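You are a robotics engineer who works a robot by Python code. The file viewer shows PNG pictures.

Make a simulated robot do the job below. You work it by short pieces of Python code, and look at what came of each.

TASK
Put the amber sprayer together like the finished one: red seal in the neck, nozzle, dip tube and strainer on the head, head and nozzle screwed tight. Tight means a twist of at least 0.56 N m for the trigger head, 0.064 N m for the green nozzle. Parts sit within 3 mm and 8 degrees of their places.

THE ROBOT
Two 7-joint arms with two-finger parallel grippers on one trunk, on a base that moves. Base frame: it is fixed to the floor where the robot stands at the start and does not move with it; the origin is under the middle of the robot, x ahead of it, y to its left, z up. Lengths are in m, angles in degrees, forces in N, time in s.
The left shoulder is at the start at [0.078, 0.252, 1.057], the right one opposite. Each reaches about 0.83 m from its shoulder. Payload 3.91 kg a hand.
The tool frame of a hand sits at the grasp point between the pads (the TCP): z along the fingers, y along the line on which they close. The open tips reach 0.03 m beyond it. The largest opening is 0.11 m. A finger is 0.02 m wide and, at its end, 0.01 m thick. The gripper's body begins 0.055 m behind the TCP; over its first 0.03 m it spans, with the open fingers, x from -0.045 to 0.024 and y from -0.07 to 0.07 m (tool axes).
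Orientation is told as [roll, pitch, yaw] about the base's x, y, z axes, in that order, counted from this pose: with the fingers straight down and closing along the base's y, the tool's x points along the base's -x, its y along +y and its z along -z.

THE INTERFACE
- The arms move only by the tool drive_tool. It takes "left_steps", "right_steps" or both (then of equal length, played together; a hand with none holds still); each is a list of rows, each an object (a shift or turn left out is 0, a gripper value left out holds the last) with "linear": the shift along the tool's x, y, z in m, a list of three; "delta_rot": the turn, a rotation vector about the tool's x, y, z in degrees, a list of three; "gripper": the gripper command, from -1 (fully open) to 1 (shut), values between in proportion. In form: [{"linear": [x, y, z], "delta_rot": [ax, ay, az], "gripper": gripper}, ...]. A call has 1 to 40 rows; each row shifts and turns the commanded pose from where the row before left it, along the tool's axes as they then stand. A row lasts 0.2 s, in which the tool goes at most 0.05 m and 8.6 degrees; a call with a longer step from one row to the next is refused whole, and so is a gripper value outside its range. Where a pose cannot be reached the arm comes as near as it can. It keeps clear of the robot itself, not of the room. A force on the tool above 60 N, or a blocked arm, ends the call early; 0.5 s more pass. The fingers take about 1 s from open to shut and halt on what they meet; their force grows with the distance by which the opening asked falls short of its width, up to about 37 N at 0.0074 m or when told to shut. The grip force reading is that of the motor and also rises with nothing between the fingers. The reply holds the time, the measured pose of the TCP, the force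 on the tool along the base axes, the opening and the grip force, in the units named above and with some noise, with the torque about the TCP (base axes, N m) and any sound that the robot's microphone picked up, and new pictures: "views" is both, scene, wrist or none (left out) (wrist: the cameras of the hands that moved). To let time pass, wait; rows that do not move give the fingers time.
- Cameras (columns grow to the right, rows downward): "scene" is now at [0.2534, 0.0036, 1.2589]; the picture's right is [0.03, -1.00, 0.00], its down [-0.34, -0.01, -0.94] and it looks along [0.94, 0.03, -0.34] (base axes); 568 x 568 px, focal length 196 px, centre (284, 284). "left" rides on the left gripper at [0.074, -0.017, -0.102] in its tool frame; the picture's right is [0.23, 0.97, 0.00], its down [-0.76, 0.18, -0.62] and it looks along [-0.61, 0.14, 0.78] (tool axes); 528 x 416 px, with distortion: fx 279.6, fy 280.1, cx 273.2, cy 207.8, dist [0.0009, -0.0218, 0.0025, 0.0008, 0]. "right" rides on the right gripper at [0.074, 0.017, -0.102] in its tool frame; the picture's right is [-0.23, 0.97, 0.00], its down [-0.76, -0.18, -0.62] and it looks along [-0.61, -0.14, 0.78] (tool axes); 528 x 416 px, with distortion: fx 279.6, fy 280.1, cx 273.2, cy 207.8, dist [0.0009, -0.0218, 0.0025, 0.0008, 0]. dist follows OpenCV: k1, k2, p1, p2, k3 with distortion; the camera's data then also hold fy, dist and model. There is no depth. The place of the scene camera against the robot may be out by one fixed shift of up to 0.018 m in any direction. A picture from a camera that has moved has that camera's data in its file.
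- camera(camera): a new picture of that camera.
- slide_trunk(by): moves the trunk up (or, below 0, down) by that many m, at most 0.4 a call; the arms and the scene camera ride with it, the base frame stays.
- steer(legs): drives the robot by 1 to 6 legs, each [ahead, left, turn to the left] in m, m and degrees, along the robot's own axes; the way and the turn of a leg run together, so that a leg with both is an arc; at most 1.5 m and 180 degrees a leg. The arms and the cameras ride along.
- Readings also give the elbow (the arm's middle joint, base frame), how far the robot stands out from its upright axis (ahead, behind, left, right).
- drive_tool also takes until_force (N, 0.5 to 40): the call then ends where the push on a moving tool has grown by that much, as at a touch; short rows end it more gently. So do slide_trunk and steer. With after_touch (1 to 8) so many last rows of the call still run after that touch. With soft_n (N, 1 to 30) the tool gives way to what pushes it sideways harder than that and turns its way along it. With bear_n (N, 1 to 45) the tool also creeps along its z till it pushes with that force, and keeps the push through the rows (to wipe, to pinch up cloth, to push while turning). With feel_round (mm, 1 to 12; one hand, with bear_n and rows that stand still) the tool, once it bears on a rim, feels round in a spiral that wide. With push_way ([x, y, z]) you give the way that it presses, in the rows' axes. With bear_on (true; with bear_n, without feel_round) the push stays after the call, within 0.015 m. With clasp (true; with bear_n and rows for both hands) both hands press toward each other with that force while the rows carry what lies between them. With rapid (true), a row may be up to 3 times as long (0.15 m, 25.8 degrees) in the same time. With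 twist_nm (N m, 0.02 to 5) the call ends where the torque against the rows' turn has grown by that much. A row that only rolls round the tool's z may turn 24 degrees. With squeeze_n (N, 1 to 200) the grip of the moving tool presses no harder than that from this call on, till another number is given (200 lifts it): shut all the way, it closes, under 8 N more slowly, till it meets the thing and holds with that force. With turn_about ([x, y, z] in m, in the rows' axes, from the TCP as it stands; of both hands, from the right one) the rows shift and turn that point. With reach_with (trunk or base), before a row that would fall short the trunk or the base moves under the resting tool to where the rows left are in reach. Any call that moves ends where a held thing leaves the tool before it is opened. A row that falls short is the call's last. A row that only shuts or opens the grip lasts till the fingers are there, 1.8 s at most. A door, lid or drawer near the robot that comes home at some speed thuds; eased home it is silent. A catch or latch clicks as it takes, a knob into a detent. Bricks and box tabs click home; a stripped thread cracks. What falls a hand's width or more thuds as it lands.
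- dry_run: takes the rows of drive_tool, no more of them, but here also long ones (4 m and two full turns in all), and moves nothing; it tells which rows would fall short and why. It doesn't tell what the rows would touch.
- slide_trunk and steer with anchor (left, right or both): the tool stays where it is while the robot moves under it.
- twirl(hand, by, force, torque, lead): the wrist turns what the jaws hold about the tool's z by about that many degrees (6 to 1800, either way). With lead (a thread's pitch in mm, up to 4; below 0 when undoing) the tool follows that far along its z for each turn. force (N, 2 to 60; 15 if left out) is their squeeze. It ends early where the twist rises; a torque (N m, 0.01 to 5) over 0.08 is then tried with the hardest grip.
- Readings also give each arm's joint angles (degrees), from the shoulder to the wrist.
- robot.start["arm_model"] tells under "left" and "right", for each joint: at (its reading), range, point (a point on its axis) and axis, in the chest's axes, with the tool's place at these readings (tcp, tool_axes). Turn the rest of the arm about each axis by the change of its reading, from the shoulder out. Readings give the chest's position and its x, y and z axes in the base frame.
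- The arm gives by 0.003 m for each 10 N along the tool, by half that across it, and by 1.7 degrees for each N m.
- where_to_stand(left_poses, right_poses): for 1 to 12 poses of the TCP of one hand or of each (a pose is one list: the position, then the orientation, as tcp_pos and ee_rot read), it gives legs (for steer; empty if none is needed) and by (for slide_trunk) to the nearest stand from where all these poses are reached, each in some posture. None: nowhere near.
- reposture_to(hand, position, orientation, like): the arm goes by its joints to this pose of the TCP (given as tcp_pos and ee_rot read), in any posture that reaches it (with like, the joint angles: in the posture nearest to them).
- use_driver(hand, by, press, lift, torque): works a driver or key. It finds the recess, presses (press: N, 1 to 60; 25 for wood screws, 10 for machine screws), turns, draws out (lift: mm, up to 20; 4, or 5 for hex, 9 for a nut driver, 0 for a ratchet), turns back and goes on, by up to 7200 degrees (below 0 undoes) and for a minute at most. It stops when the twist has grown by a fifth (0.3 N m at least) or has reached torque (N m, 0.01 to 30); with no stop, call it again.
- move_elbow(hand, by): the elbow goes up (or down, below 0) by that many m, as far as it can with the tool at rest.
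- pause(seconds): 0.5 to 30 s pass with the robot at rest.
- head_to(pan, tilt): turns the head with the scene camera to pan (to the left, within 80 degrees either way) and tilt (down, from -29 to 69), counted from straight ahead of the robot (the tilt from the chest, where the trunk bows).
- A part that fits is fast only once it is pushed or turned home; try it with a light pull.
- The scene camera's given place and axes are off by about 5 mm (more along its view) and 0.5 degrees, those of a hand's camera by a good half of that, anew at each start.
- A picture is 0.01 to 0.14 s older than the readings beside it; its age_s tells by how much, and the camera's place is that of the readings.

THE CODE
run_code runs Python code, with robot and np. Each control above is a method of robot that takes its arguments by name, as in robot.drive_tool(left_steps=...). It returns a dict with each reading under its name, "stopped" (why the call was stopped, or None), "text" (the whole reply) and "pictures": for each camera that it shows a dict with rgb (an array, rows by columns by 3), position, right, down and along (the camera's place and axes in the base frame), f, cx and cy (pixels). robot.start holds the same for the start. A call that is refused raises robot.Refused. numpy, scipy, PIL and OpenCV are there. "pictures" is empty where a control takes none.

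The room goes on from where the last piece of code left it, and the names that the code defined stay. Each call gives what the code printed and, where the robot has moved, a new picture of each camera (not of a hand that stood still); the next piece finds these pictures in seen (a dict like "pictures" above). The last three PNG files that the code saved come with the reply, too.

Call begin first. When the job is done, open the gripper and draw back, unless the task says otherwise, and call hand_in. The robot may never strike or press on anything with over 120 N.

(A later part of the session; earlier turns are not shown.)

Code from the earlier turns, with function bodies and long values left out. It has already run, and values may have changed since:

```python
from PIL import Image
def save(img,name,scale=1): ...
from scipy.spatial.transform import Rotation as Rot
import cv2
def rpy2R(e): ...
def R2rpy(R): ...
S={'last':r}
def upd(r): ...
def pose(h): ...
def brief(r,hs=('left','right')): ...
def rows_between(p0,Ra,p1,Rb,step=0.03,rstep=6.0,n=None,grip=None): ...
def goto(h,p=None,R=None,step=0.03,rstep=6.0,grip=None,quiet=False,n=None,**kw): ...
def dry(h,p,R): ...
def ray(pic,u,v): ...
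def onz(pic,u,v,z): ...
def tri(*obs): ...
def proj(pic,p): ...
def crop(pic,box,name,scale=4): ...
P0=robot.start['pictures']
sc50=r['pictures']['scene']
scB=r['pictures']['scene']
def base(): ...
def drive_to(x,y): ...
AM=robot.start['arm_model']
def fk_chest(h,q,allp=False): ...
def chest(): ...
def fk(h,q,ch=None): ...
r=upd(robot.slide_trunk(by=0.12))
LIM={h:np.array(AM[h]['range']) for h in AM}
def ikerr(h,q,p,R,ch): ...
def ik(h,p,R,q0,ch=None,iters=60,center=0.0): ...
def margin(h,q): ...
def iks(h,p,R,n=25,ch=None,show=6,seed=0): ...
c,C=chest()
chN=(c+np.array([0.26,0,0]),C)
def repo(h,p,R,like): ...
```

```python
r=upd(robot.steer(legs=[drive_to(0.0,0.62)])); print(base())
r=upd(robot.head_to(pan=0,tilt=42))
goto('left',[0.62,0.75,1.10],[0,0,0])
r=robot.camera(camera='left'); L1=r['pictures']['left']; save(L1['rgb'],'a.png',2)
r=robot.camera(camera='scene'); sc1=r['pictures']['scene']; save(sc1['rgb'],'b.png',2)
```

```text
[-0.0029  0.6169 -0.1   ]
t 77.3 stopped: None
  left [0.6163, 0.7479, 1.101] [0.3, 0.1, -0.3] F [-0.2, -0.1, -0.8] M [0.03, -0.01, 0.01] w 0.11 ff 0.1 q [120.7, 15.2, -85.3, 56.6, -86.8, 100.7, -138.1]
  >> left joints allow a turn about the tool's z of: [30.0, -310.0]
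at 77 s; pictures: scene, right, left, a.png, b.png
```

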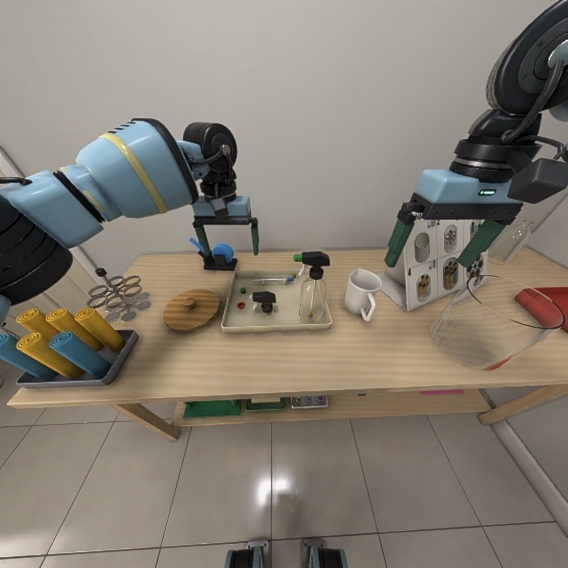

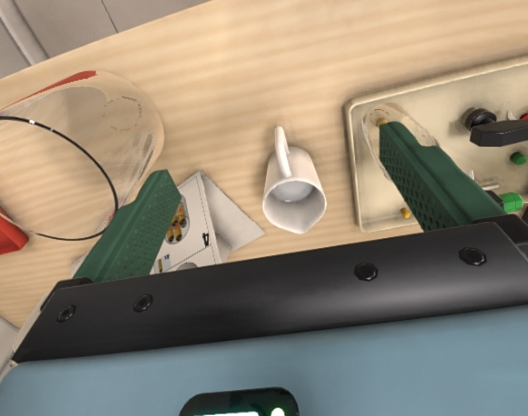

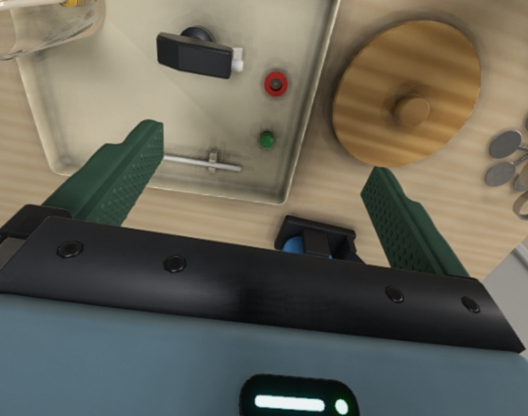

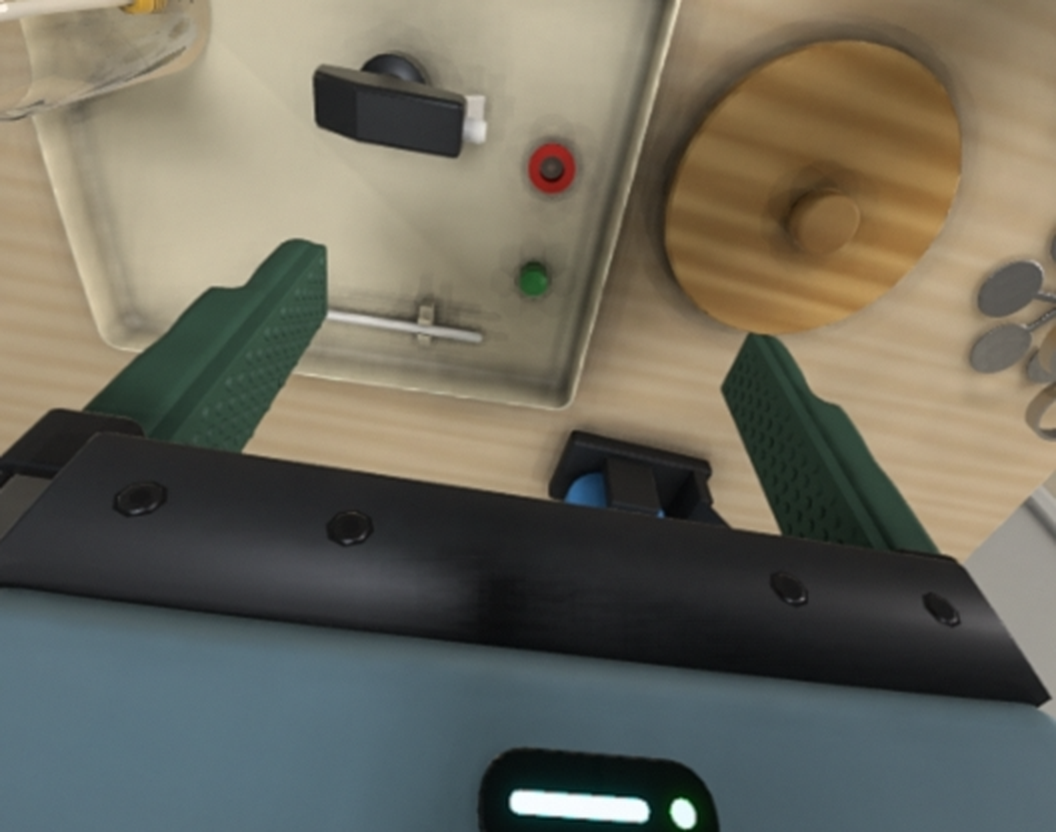

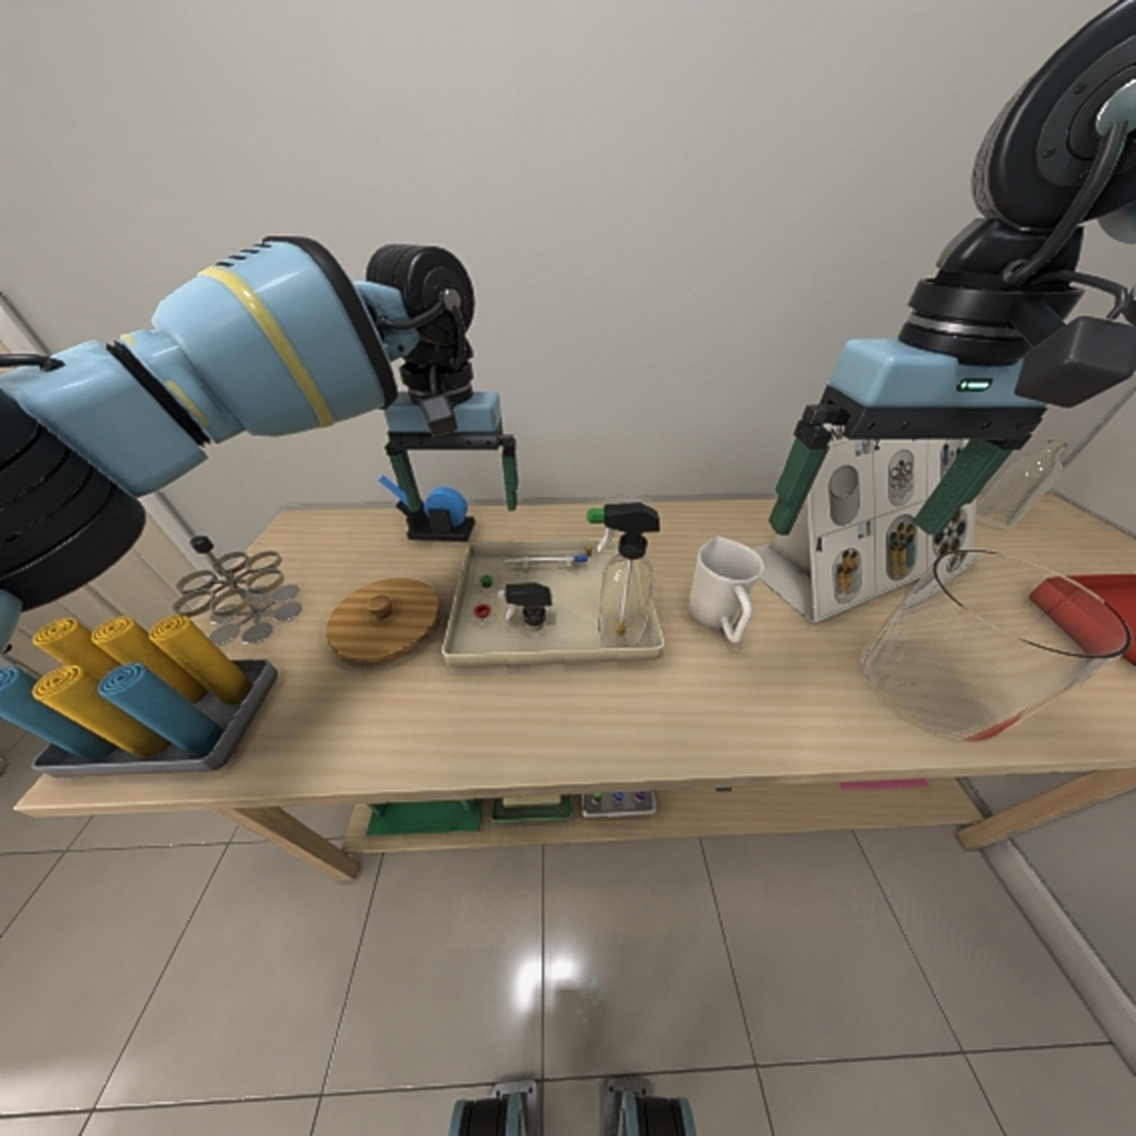

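```python
def cam(c): 
    return robot.camera(camera=c)['pictures'][c]
print('seal',tri((L1,276,84),(sc1,241,305)))
print('nozzle',tri((L1,267,140),(sc1,243,290)))
print('head top front',tri((L1,230,63),(sc1,253.5,293)))
goto('left',[0.60,0.76,1.0],[0,0,0])
L2=cam('left'); save(L2['rgb'][:260],'a.png',2.5)
```

```text
seal (array([0.6278, 0.7585, 0.8612]), [0.0027032889587447336, 0.002703288958744447])
nozzle (array([0.6966, 0.7623, 0.8648]), [0.002412454727478171, 0.0024124547274780683])
head top front (array([0.6006, 0.708 , 0.9434]), [0.0003907746460521619, 0.00039077464605224033])
t 78.4 stopped: None
  left [0.6034, 0.7616, 0.9975] [-0.3, 0.1, 0.2] F [0.3, 0.2, 0.1] M [0.03, 0.02, 0.01] w 0.11 ff 0.1 q [111.6, 21.5, -87.8, 67.8, -90.9, 91.6, -133.3]
  >> left joints allow a turn about the tool's z of: [30.0, -300.0]
at 78 s; pictures: scene, left, a.png
```

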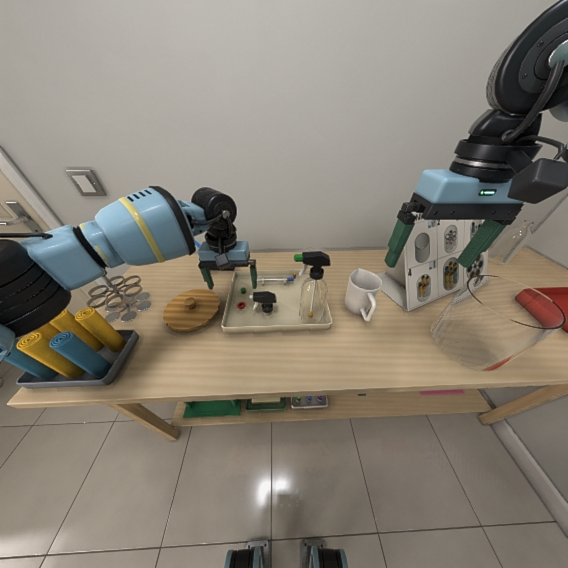

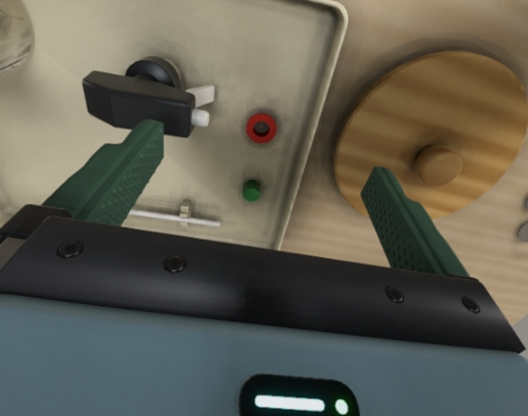

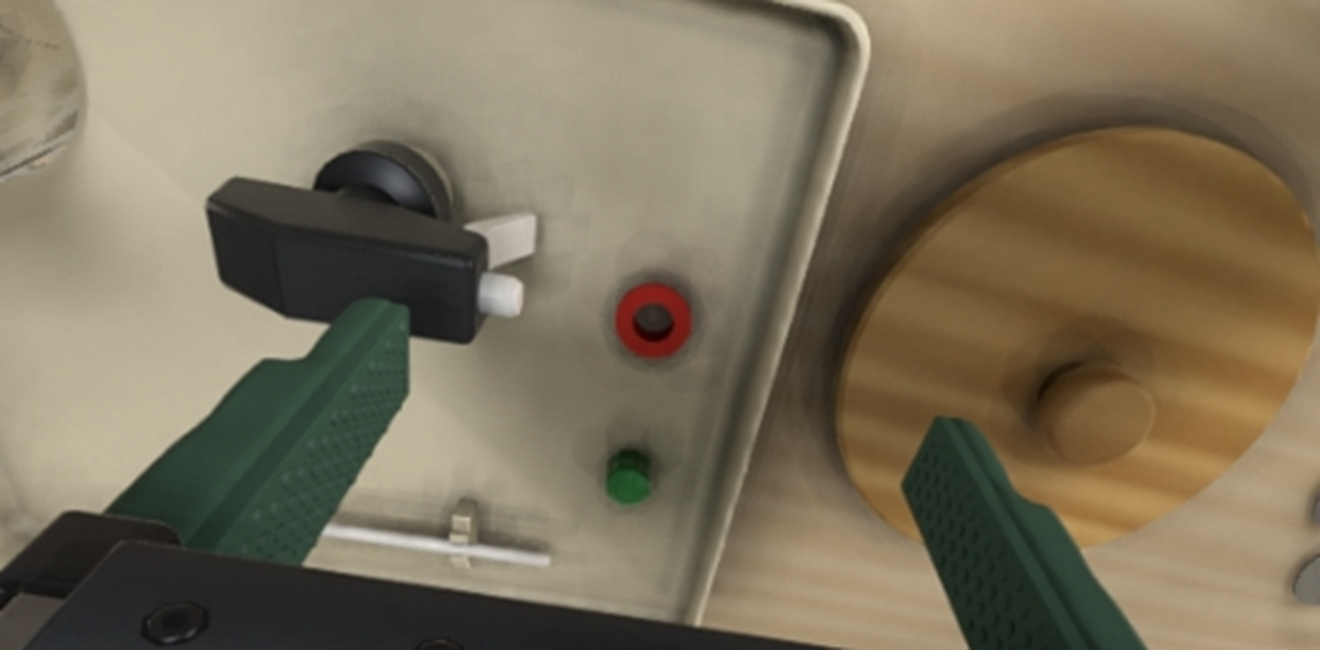

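```python
print('seal',tri((L1,276,84),(L2,261.5,128.3)))
print('nozzle',tri((L1,267,140.5),(L2,251.3,192.5)))
goto('left',[0.50,0.74,1.02],[0,-20,0],quiet=True)
goto('left',[0.50,0.72,0.95],[0,-40,0])
L3=cam('left'); 
def rot(pic,name,scale=2.5,rows=260):
    save(np.asarray(pic['rgb'])[:rows][::-1,::-1],name,scale)
rot(L3,'a.png')
print('seal',proj(L3,[0.6278,0.7585,0.8612]))
```

```text
seal (array([0.6269, 0.7558, 0.8686]), [0.00036270717872158395, 0.00036270717872134684])
nozzle (array([0.6973, 0.7602, 0.8668]), [6.296038154199514e-05, 6.296038154202078e-05])
t 80.8 stopped: None
  left [0.4991, 0.7211, 0.9496] [0.3, -39.7, -0.1] F [0.3, -0.4, 0.2] M [-0.02, -0.01, 0.04] w 0.11 ff 0.0 q [107.1, 32.4, -100.7, 120.4, -140.6, 82.7, -84.6]
  >> left joints allow a turn about the tool's z of: [120.0, -290.0]
seal [298.0946 147.2862]
at 81 s; pictures: scene, left, a.png
```

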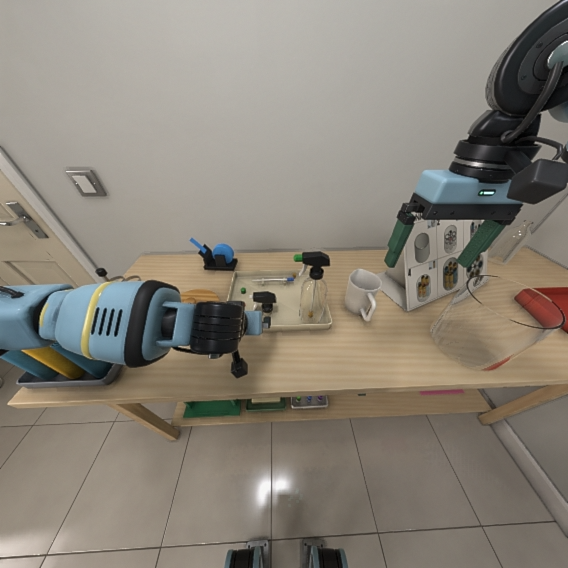

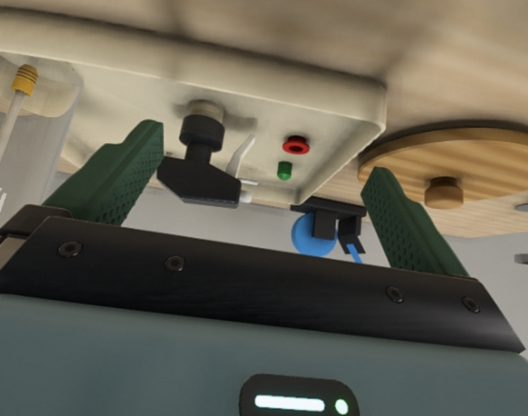

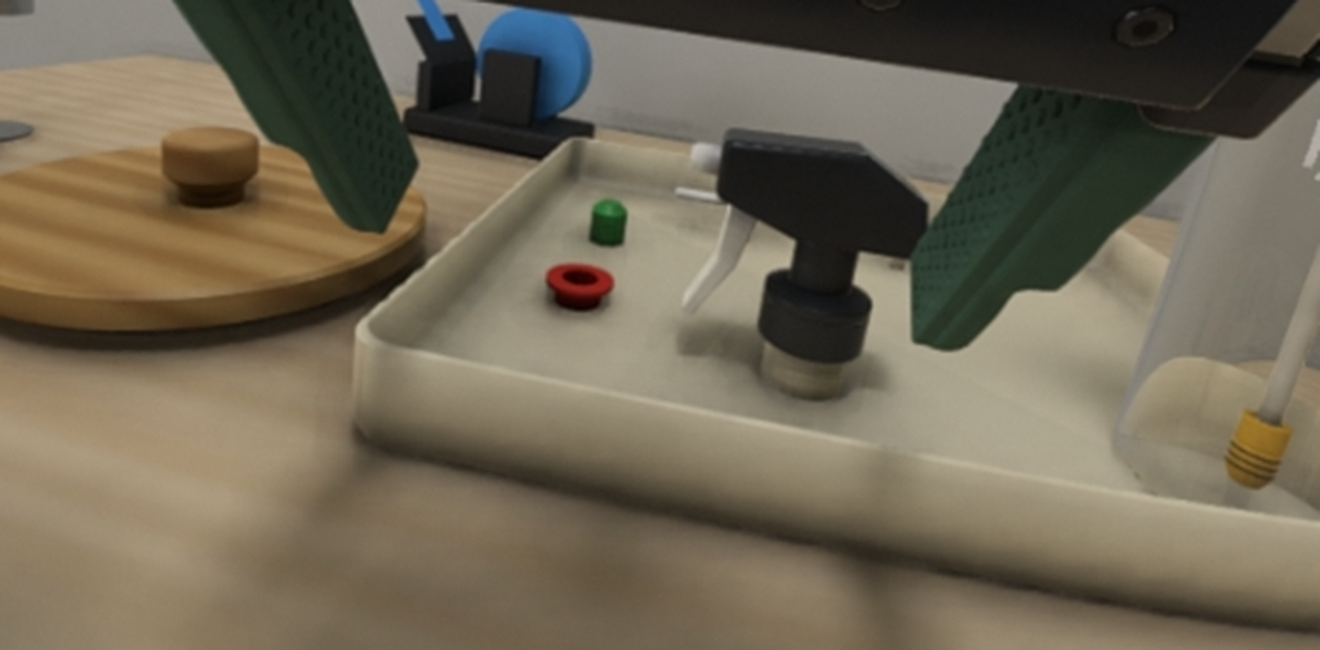

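```python
def zoom(pic,tgt,half=0.03,n=600,up=(0,0,1),name=None,gain=1.0,gamma=1.0,grid=False):
    o=np.array(pic['position'],float);tgt=np.array(tgt,float);a=tgt-o;D=np.linalg.norm(a);a/=D
    rr=np.cross(a,np.array(up,float));rr/=np.linalg.norm(rr);dd=np.cross(a,rr)
    f=n/2*D/half;c0=(n-1)/2
    u,v=np.meshgrid(np.arange(n),np.arange(n))
    d=a+((u-c0)/f)[...,None]*rr+((v-c0)/f)[...,None]*dd
    x=d@np.array(pic['right']);y=d@np.array(pic['down']);z=d@np.array(pic['along']);x=x/z;y=y/z
    if pic.get('dist') is not None:
        k1,k2,p1,p2,k3=pic['dist'];r2=x*x+y*y;s=1+k1*r2+k2*r2**2+k3*r2**3
        x,y=x*s+2*p1*x*y+p2*(r2+2*x*x),y*s+p1*(r2+2*y*y)+2*p2*x*y
    mx=(pic['cx']+pic['f']*x-PXO).astype(np.float32);my=(pic['cy']+pic.get('fy',pic['f'])*y-PXO).astype(np.float32)
    img=cv2.remap(np.asarray(pic['rgb']).astype(np.uint8),mx,my,cv2.INTER_CUBIC)
    if gain!=1 or gamma!=1: img=np.clip(255*gain*(img/255.)**gamma,0,255).astype(np.uint8)
    vp={'rgb':img,'position':o,'right':rr,'down':dd,'along':a,'f':f,'cx':c0,'cy':c0,'mmpp':1000*D/f}
    if name: Image.fromarray(img).save(name)
    return vp
PXO=0.0
def sheet(vps,name,cols=None,marks=None):
    ims=[]
    for i,v in enumerate(vps):
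        im=np.ascontiguousarray(v['rgb']).copy();n=im.shape[0]
        for k in range(0,n,50):
            L=12 if k%100==0 else 6
            cv2.line(im,(k,0),(k,L),(255,255,0),1);cv2.line(im,(0,k),(L,k),(255,255,0),1)
        if marks is not None:
            for p in marks:
                u,w=proj(v,p);cv2.drawMarker(im,(int(round(u)),int(round(w))),(0,255,255),cv2.MARKER_CROSS,11,1)
        ims.append(im)
    cols=cols or len(ims)
    while len(ims)%cols: ims.append(np.zeros_like(ims[0]))
    Image.fromarray(np.vstack([np.hstack(ims[i:i+cols]) for i in range(0,len(ims),cols)])).save(name)
goto('left',[0.46,0.70,1.0],[0,-40,0],quiet=True)
goto('left',[0.45,0.60,1.06],[0,-50,0])
L4=cam('left'); rot(L4,'a.png')
goto('left',[0.45,0.56,1.14],[0,-55,0])
L5=cam('left'); rot(L5,'b.png')
```

```text
t 83.0 stopped: None
  left [0.45, 0.5994, 1.0642] [-0.4, -50.2, 0.0] F [0.2, -0.1, -0.8] M [-0.03, 0.04, 0.04] w 0.11 ff 0.1 q [120.6, 10.0, -95.8, 120.7, -132.3, 99.6, -70.9]
  >> left joints allow a turn about the tool's z of: [120.0, -260.0]
t 84.2 stopped: None
  left [0.449, 0.5615, 1.1386] [0.5, -54.8, -0.6] F [-0.6, 0.3, -0.1] M [0.0, 0.01, 0.01] w 0.11 ff 0.0 q [129.7, 3.5, -92.1, 114.1, -126.0, 100.7, -72.6]
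  >> left joints allow a turn about the tool's z of: [110.0, -260.0]
at 84 s; pictures: scene, left, a.png, b.png
```

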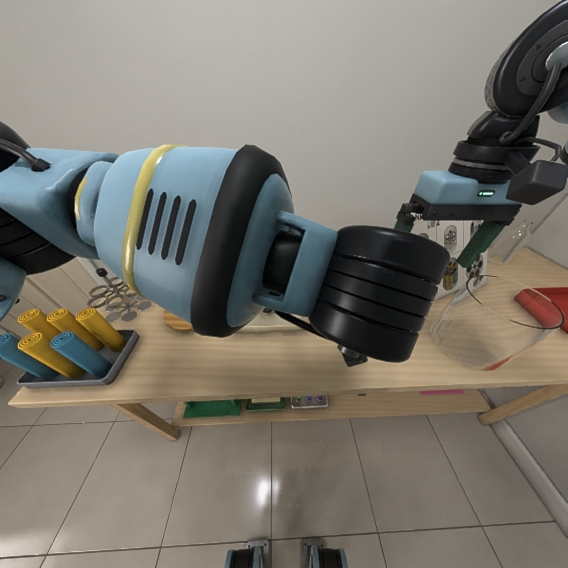

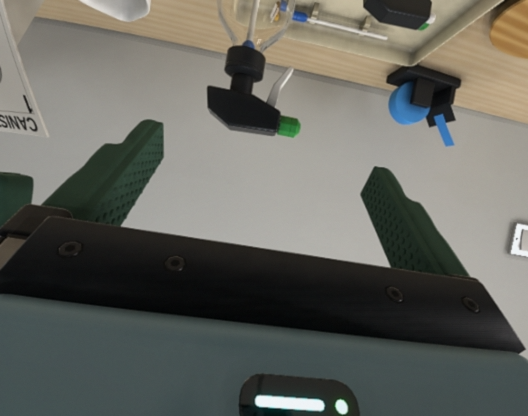

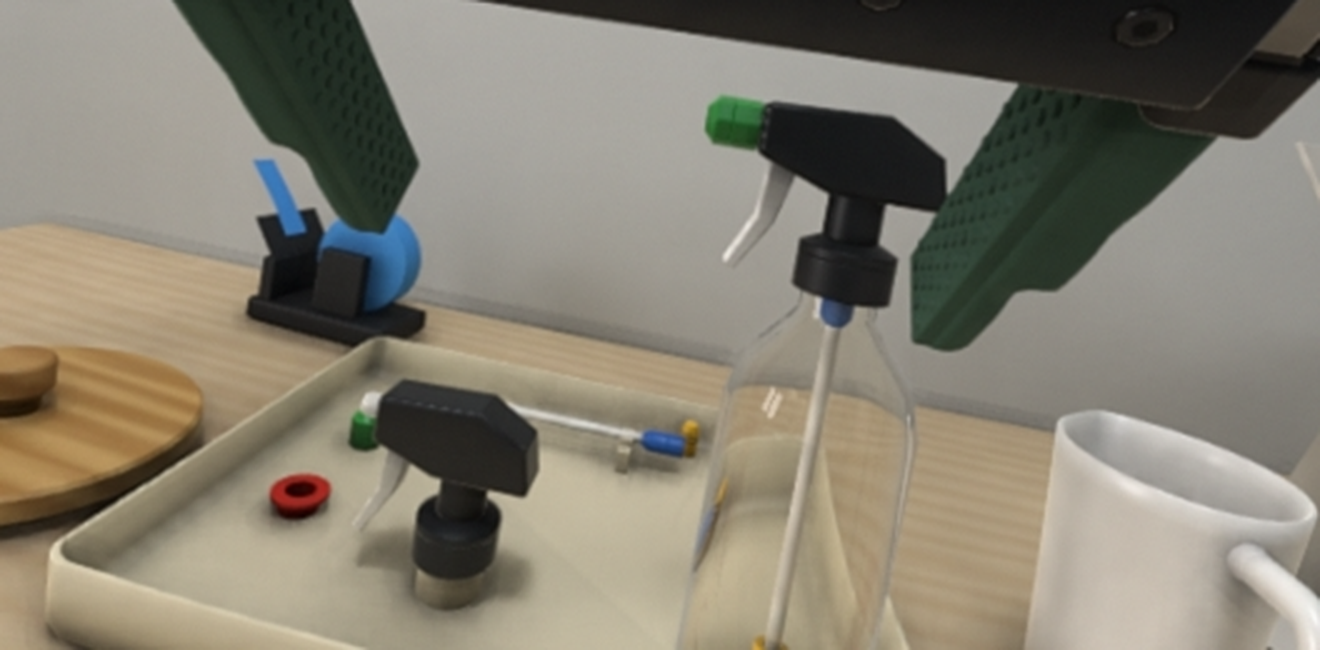

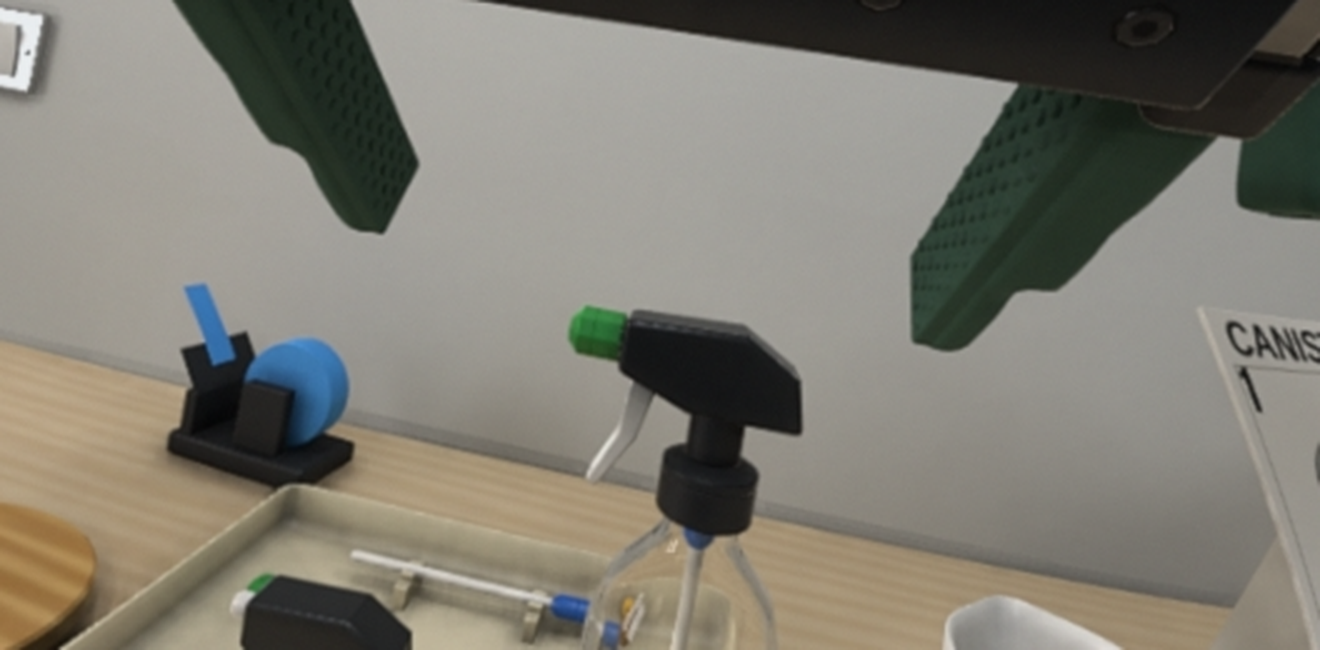

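```python
goto('left',[0.50,0.70,1.17],[0,-25,0],quiet=True)
print(dry('left',[0.70,0.66,1.10],[0,-10,0]))
goto('left',[0.70,0.66,1.10],[0,-10,0])
L6=cam('left'); rot(L6,'a.png')
```

```text
left hand would fall short: row 5 (row 5: the arm is stretched; short by 0.019 m and 1.0 degrees; no clear posture reaches the last pose from here; it does with the base 0.1 m ahead and 0.0 to the left; it does with the tool turned by [0.0, -30.0, 0.0] degrees about the base axes; with reach_with the robot looks for a place from which the rows are in reach)
t 88.3 stopped: None
  left [0.6841, 0.6626, 1.1085] [0.3, -11.3, 0.0] F [0.2, 0.3, 0.4] M [0.01, -0.01, 0.02] w 0.11 ff 0.0 q [122.5, -13.4, -85.1, 11.2, -95.6, 90.1, -155.3]
  >> left hand out of reach, approached as far as the arm can: row 8 (row 8: the arm is stretched; short by 0.019 m and 1.0 degrees)
  >> left joints allow a turn about the tool's z of: [20.0, 0.0]
at 88 s; pictures: scene, left, a.png
```

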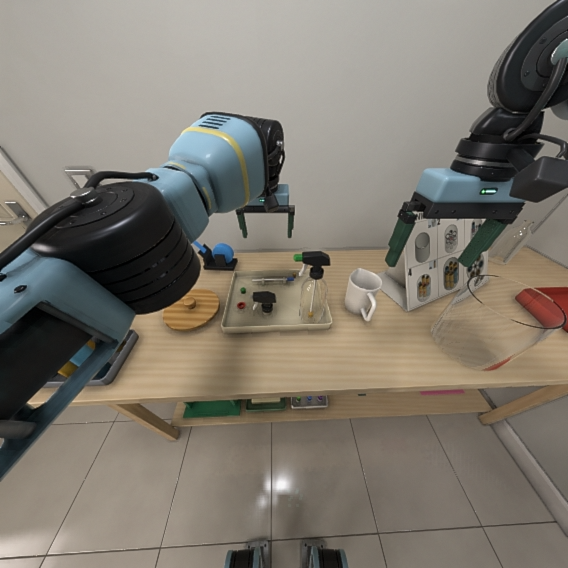

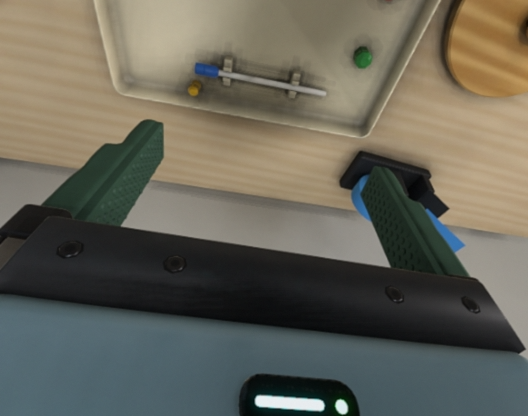

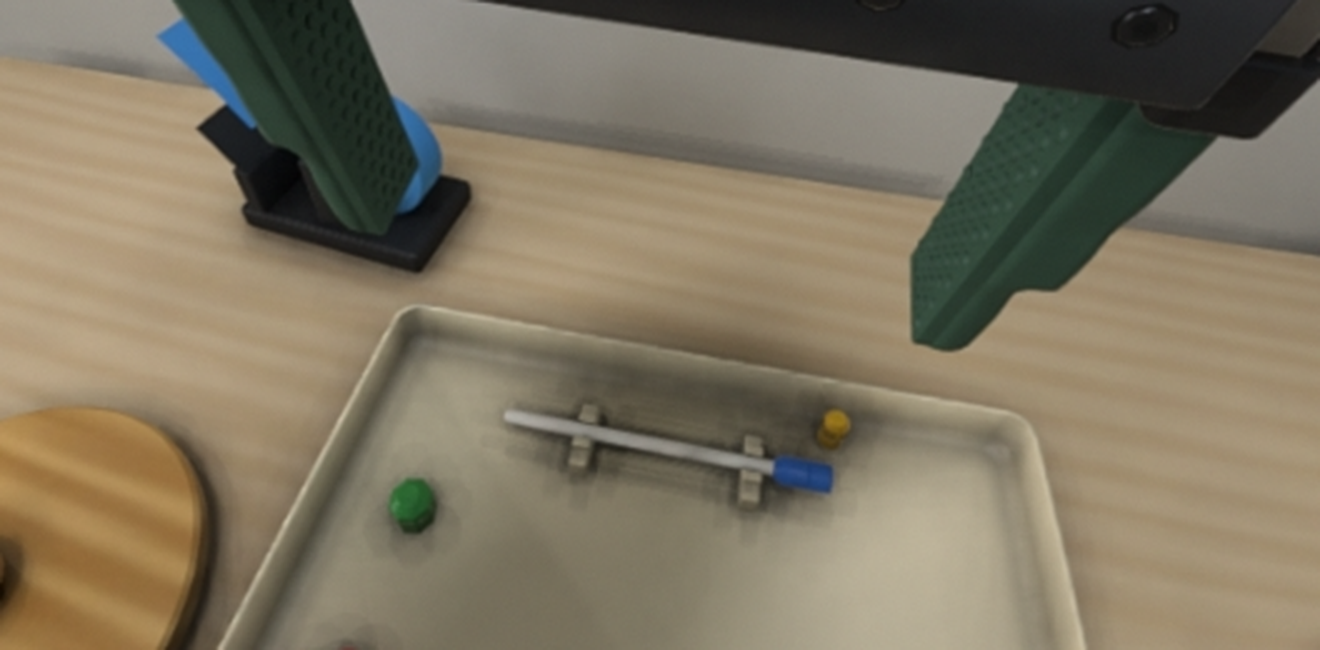

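```python
ps,_=tri((L6,194,90),(L4,251.5,85));print(ps,_)
pn,_=tri((L1,267,140.5),(L2,251.3,192.5),(L6,363,57),(L3,284.5,172));print(pn,_)
pse,_=tri((L1,276,84),(L2,261.5,128.3),(L3,296,146.5));print(pse,_)
vs=[zoom(L6,ps,0.02,400),zoom(L4,ps,0.02,400),zoom(L3,[0.56,0.537,0.87],0.03,400),zoom(L3,pn,0.02,400),zoom(L2,pn,0.02,400),zoom(L6,pn,0.02,400),zoom(L3,pse,0.02,400),zoom(L2,pse,0.02,400),zoom(L4,pse,0.02,400)]
sheet(vs,'a.png',3)
vH3=zoom(L3,[0.60,0.68,0.91],0.07,700);vH4=zoom(L4,[0.56,0.54,1.05],0.07,700)
sheet([vH3,vH4],'b.png')
```

```text
[0.7812 0.5749 0.8645] [0.0003514709409835956, 0.0003514709409835543]
[0.6983 0.7599 0.8635] [0.0006636475133741809, 0.0012313526694148534, 0.002315542548227079, 0.0007481944843515114]
[0.6297 0.7564 0.8601] [0.0007517584642161247, 0.0008098772757262415, 0.0002966119034836267]
at 88 s; pictures: a.png, b.png
```

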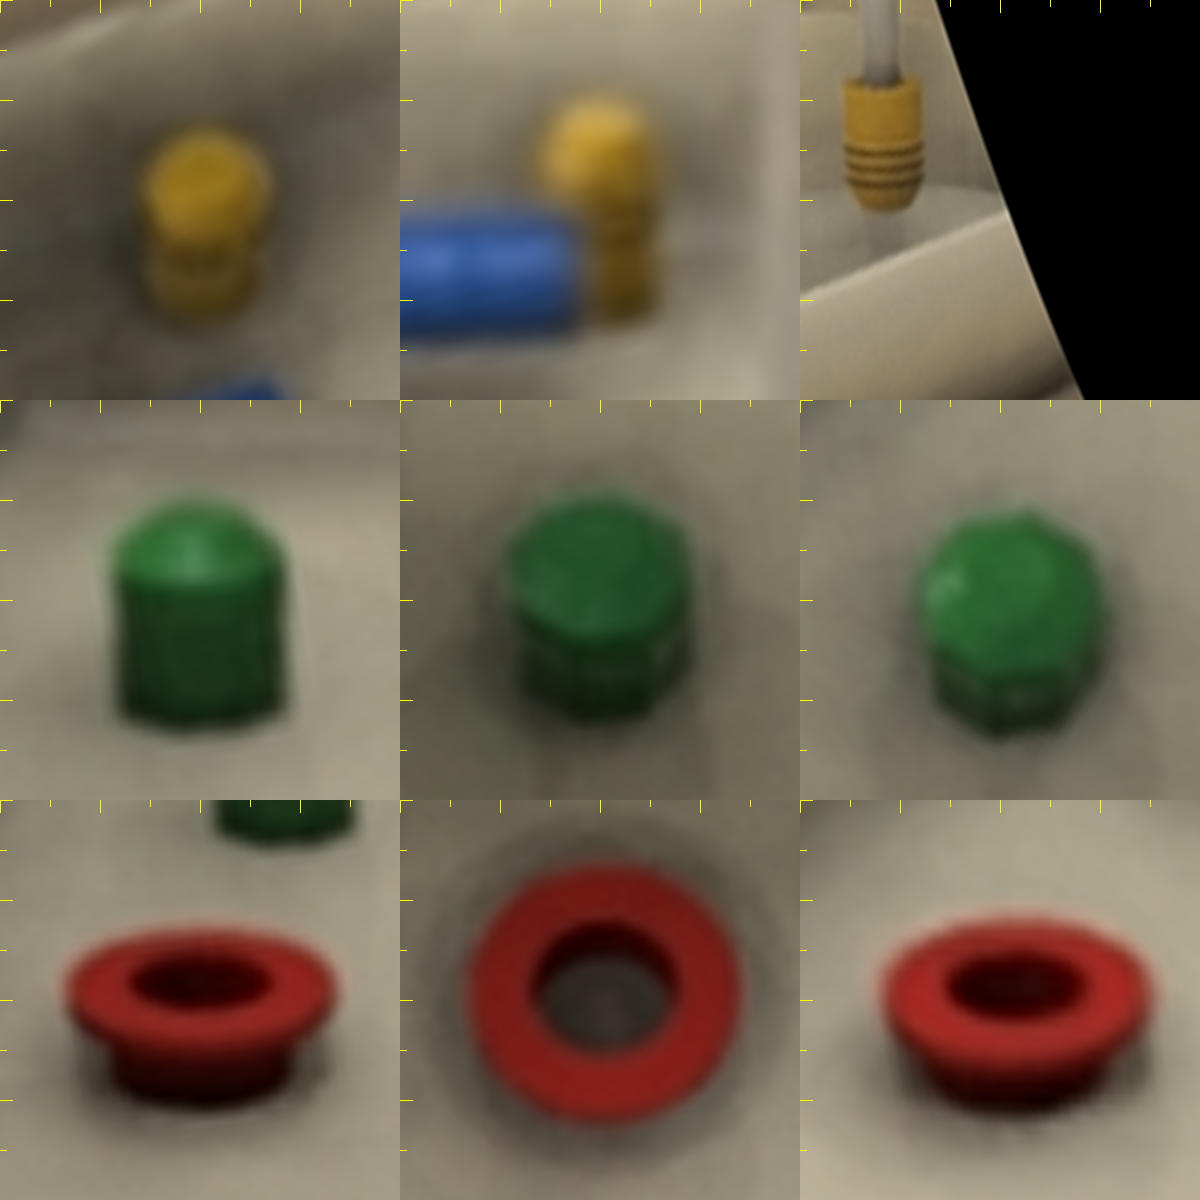

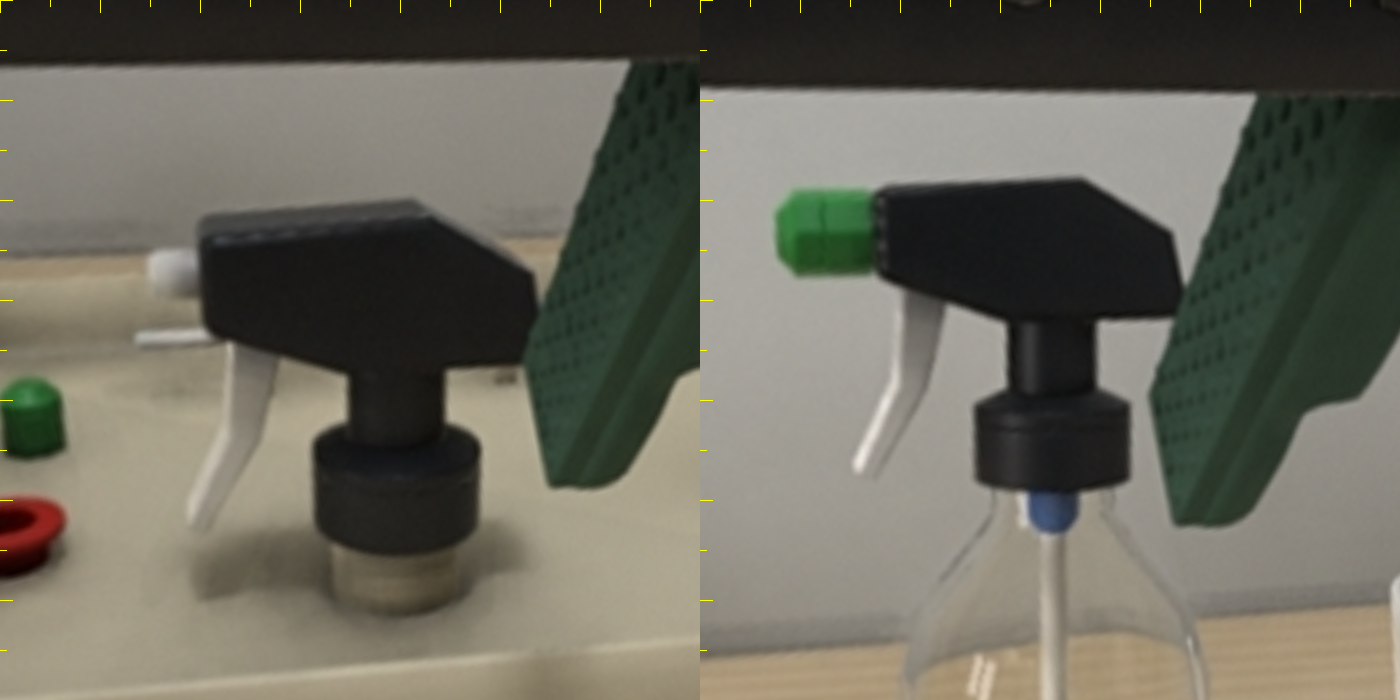

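```python
goto('left',[0.50,0.80,1.12],[0,0,0],quiet=True)
print(dry('left',[0.30,0.85,1.0],[0,30,0]))
goto('left',[0.30,0.85,1.0],[0,30,0])
L7=cam('left'); rot(L7,'a.png')
```

```text
every row is in reach
t 92.7 stopped: None
  left [0.2967, 0.8528, 1.0014] [0.0, 30.0, 0.0] F [0.3, 0.4, -0.5] M [0.01, -0.02, -0.02] w 0.11 ff 0.1 q [107.4, 56.6, -87.9, 126.3, -64.5, 100.1, -107.7]
  >> left joints allow a turn about the tool's z of: [70.0, -300.0]
at 93 s; pictures: scene, left, a.png
```

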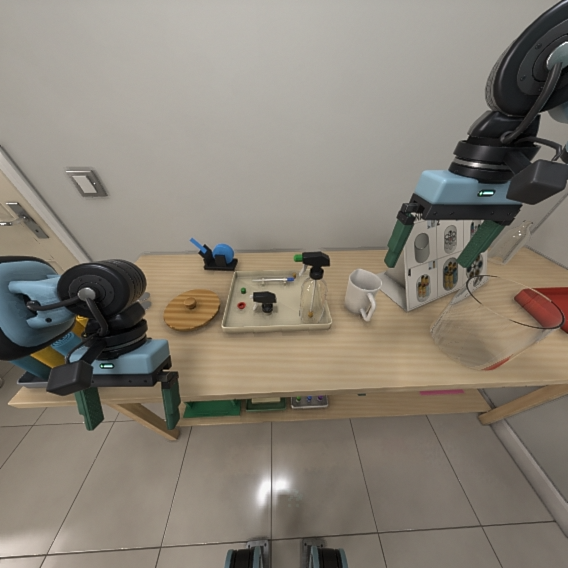

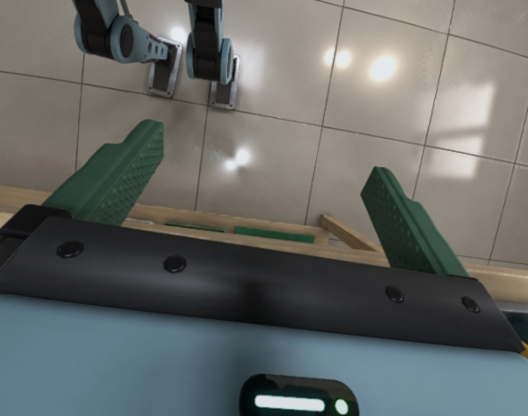

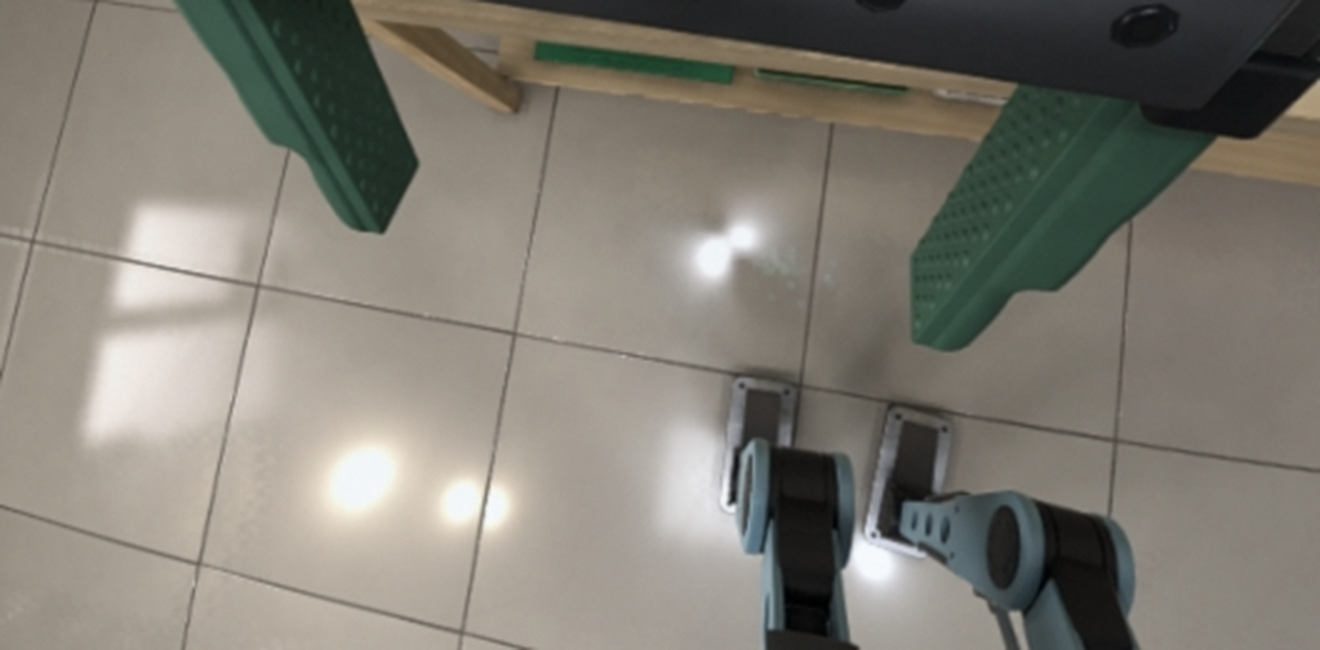

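```python
print('foot',onz(L7,222,108,0.02),'knee',onz(L7,205,80,0.45),'leg',onz(L7,322,220,0))
ZT=0.847
for u,v in((10,403),(284,392),(560,384),(142,254),(400,249)): print('edge',onz(sc1,u,v,ZT))
print('P0 edge',onz(P0['scene'],284,543,ZT),'corner',onz(P0['scene'],424,313,ZT),'right edge',onz(P0['scene'],566,418,ZT))
print('bottle',onz(P0['scene'],373.5,328,ZT))
print('card',onz(P0['scene'],202,399,ZT),onz(P0['scene'],343,349,ZT))
print('card top',tri((P0['scene'],183,268),(sc50,394,248)),tri((P0['scene'],325,257),(scB,483,209)))
print('canister',onz(P0['scene'],225,480,ZT), tri((P0['scene'],205,421),(sc50,440,421)))
print('red tray',[onz(P0['scene'],u,v,ZT+0.025) for u,v in((369,364),(453,363),(543,447),(413,448))])
print('mug',onz(sc1,360,305,ZT))
print('tray',[onz(sc1,u,v,ZT+0.028) for u,v in((222,327),(331,323),(235,271))])
```

```text
foot [0.0996 0.7288 0.02  ] knee [0.1198 0.723  0.45  ] leg [0.4528 1.2105 0.    ]
edge [0.3392 1.2467 0.847 ]
edge [0.3628 0.6173 0.847 ]
edge [ 0.3811 -0.0601  0.847 ]
edge [0.955  1.2758 0.847 ]
edge [0.9983 0.0609 0.847 ]
P0 edge [0.3792 0.0076 0.847 ] corner [ 1.0315 -0.5834  0.847 ] right edge [ 0.5665 -0.5888  0.847 ]
bottle [ 0.9046 -0.3159  0.847 ]
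card [0.5864 0.2073 0.847 ] [ 0.7781 -0.1694  0.847 ]
card top (array([0.7189, 0.2717, 1.1282]), [0.0003412581234671368, 0.0003412581234672543]) (array([ 0.9112, -0.1142,  1.1187]), [0.001010921509894121, 0.001010921509893921])
canister [0.4412 0.1064 0.847 ] (array([0.374 , 0.0786, 1.0805]), [0.0014096615483968704, 0.0014096615483969138])
red tray [array([ 0.6857, -0.214 ,  0.872 ]), array([ 0.6968, -0.4453,  0.872 ]), array([ 0.4924, -0.4441,  0.872 ]), array([ 0.4835, -0.2149,  0.872 ])]
mug [0.6397 0.3562 0.847 ]
tray [array([0.5288, 0.7984, 0.875 ]), array([0.5432, 0.4775, 0.875 ]), array([0.7925, 0.8096, 0.875 ])]
at 93 s; pictures: none, as the robot has not moved
```

```python
goto('left',[0.36,0.88,1.21],[0,0,0])
goto('right',[0.44,0.385,1.21],[0,0,0])
print(S['last']['stands out'])
r=upd(robot.steer(legs=[drive_to(0.02,0.07)])); brief(r); print(base())
sc2=r['pictures']['scene']; save(sc2['rgb'],'a.png',2)
```

```text
t 94.8 stopped: None
  left [0.3646, 0.8793, 1.2082] [-0.3, 0.5, 0.0] F [0.1, -0.3, -0.6] M [-0.01, 0.01, -0.03] w 0.11 ff 0.0 q [139.0, 56.9, -82.6, 117.7, -60.5, 108.9, -113.0]
  >> left joints allow a turn about the tool's z of: [60.0, -290.0]
t 95.6 stopped: None
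  right [0.4391, 0.3844, 1.2103] [0.0, 0.0, -0.1] F [-0.4, 0.6, -0.7] M [0.0, 0.01, -0.03] w 0.1103 ff 0.1 q [140.7, 46.3, -90.7, 102.6, -65.3, 105.1, -120.3]
  >> right joints allow a turn about the tool's z of: [300.0, -50.0]
[0.492, 0.28, 0.582, 0.539]
t 101.0 stopped: None
  left [0.3855, 0.3295, 1.2089] [0.1, 0.4, -0.1] F [-0.4, 0.2, -0.7] M [0.02, 0.0, -0.01] w 0.11 ff 0.0 q [139.2, 56.8, -82.5, 118.0, -60.6, 109.1, -112.7]
  right [0.4621, -0.1651, 1.2099] [0.0, 0.1, -0.2] F [0.5, 0.3, 0.5] M [0.02, 0.03, -0.03] w 0.1103 ff 0.0 q [140.7, 46.2, -90.7, 102.5, -65.3, 105.0, -120.4]
[ 0.0203  0.071  -0.2   ]
at 101 s; pictures: scene, right, left, a.png
```

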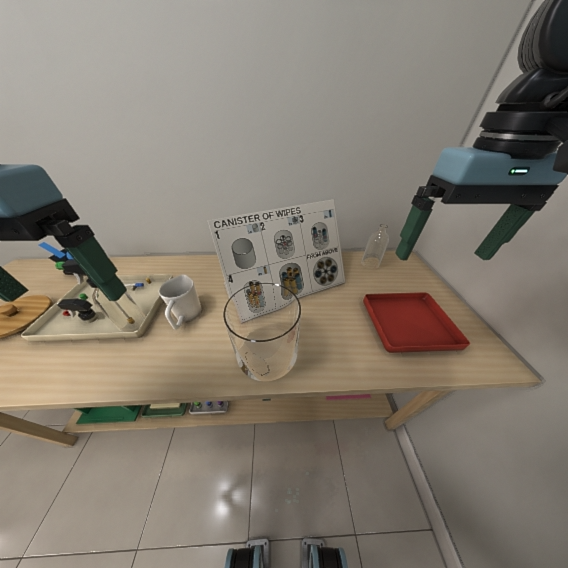

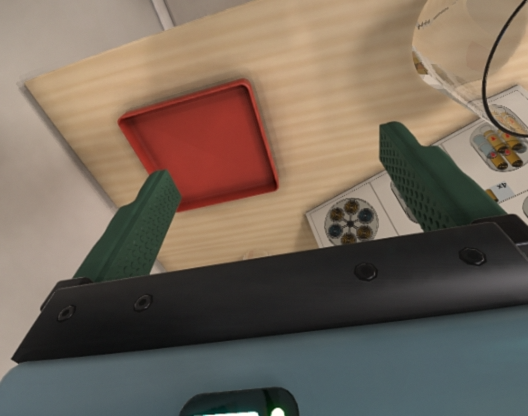

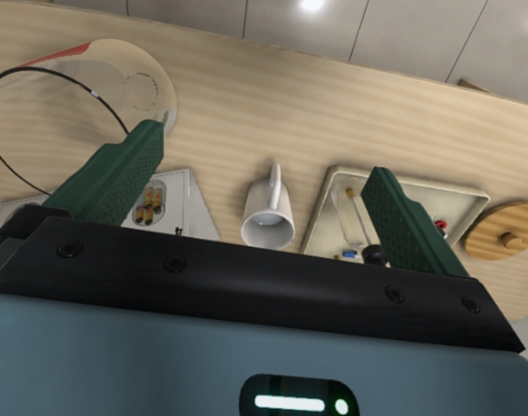

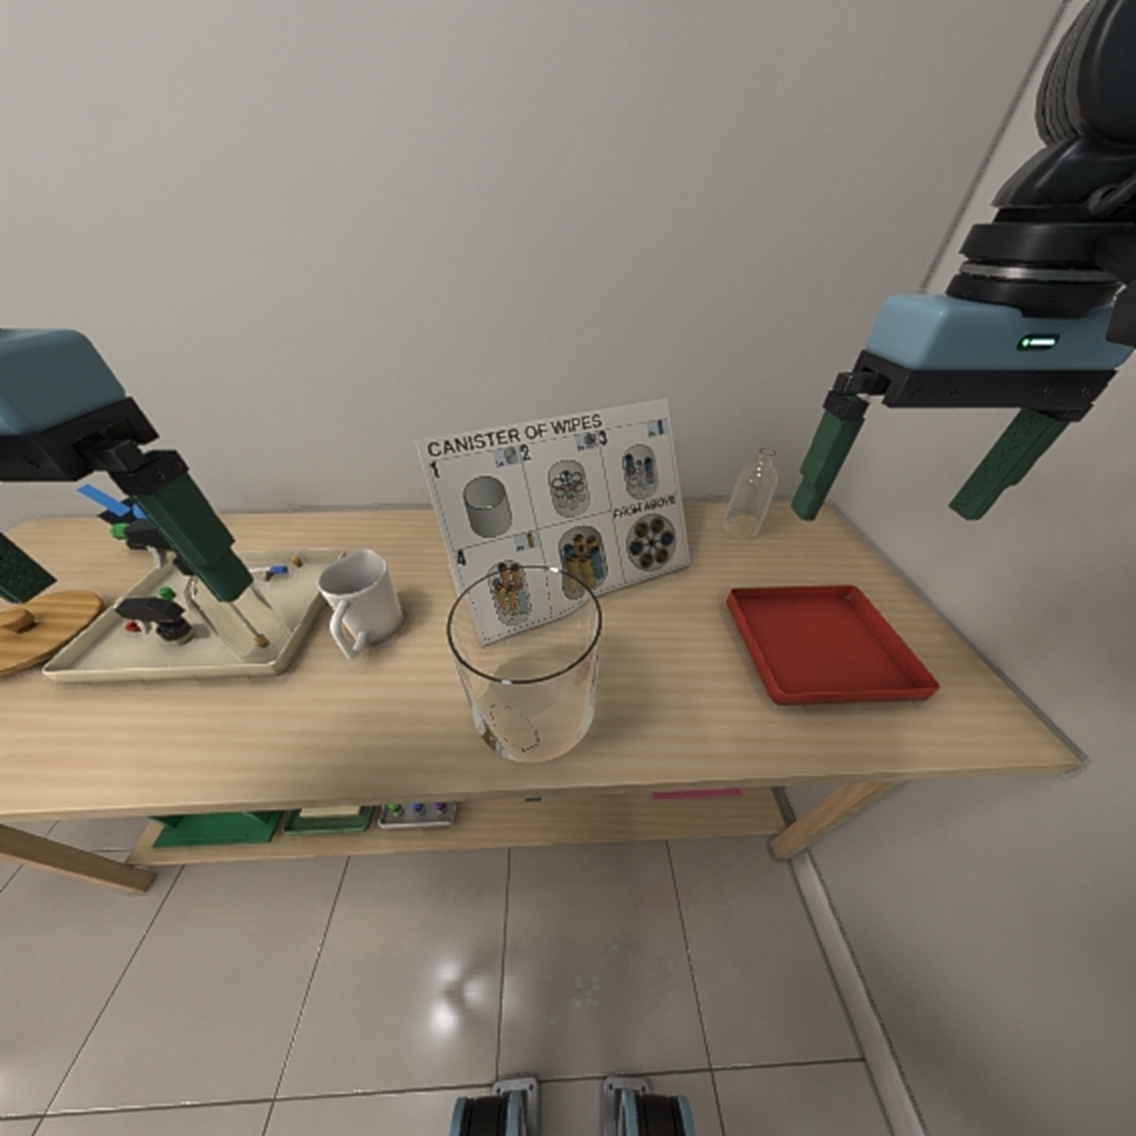

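```python
r=upd(robot.steer(legs=[drive_to(0.12,0.07)])); brief(r,()); print(base(),r['stands out'])
print(dry('right',[0.72,-0.24,1.12],[0,-40,0]))
goto('right',[0.72,-0.24,1.12],[0,-40,0]); print(S['last']['right_elbow'],S['last']['stands out'])
R1=cam('right'); rot(R1,'a.png')
```

```text
t 102.8 stopped: None
[0.1175 0.0672 0.1   ] [0.492, 0.28, 0.583, 0.538]
every row is in reach
t 104.6 stopped: None
  right [0.7221, -0.2405, 1.1191] [-0.1, -39.8, 0.1] F [0.3, -0.1, 0.0] M [0.0, 0.01, 0.0] w 0.1103 ff 0.0 q [127.6, 56.8, -96.1, 104.2, -110.3, 68.3, -128.0]
  >> right joints allow a turn about the tool's z of: [310.0, -40.0]
[0.3721, -0.4467, 1.2356] [0.628, 0.28, 0.582, 0.585]
at 105 s; pictures: scene, right, left, a.png
```

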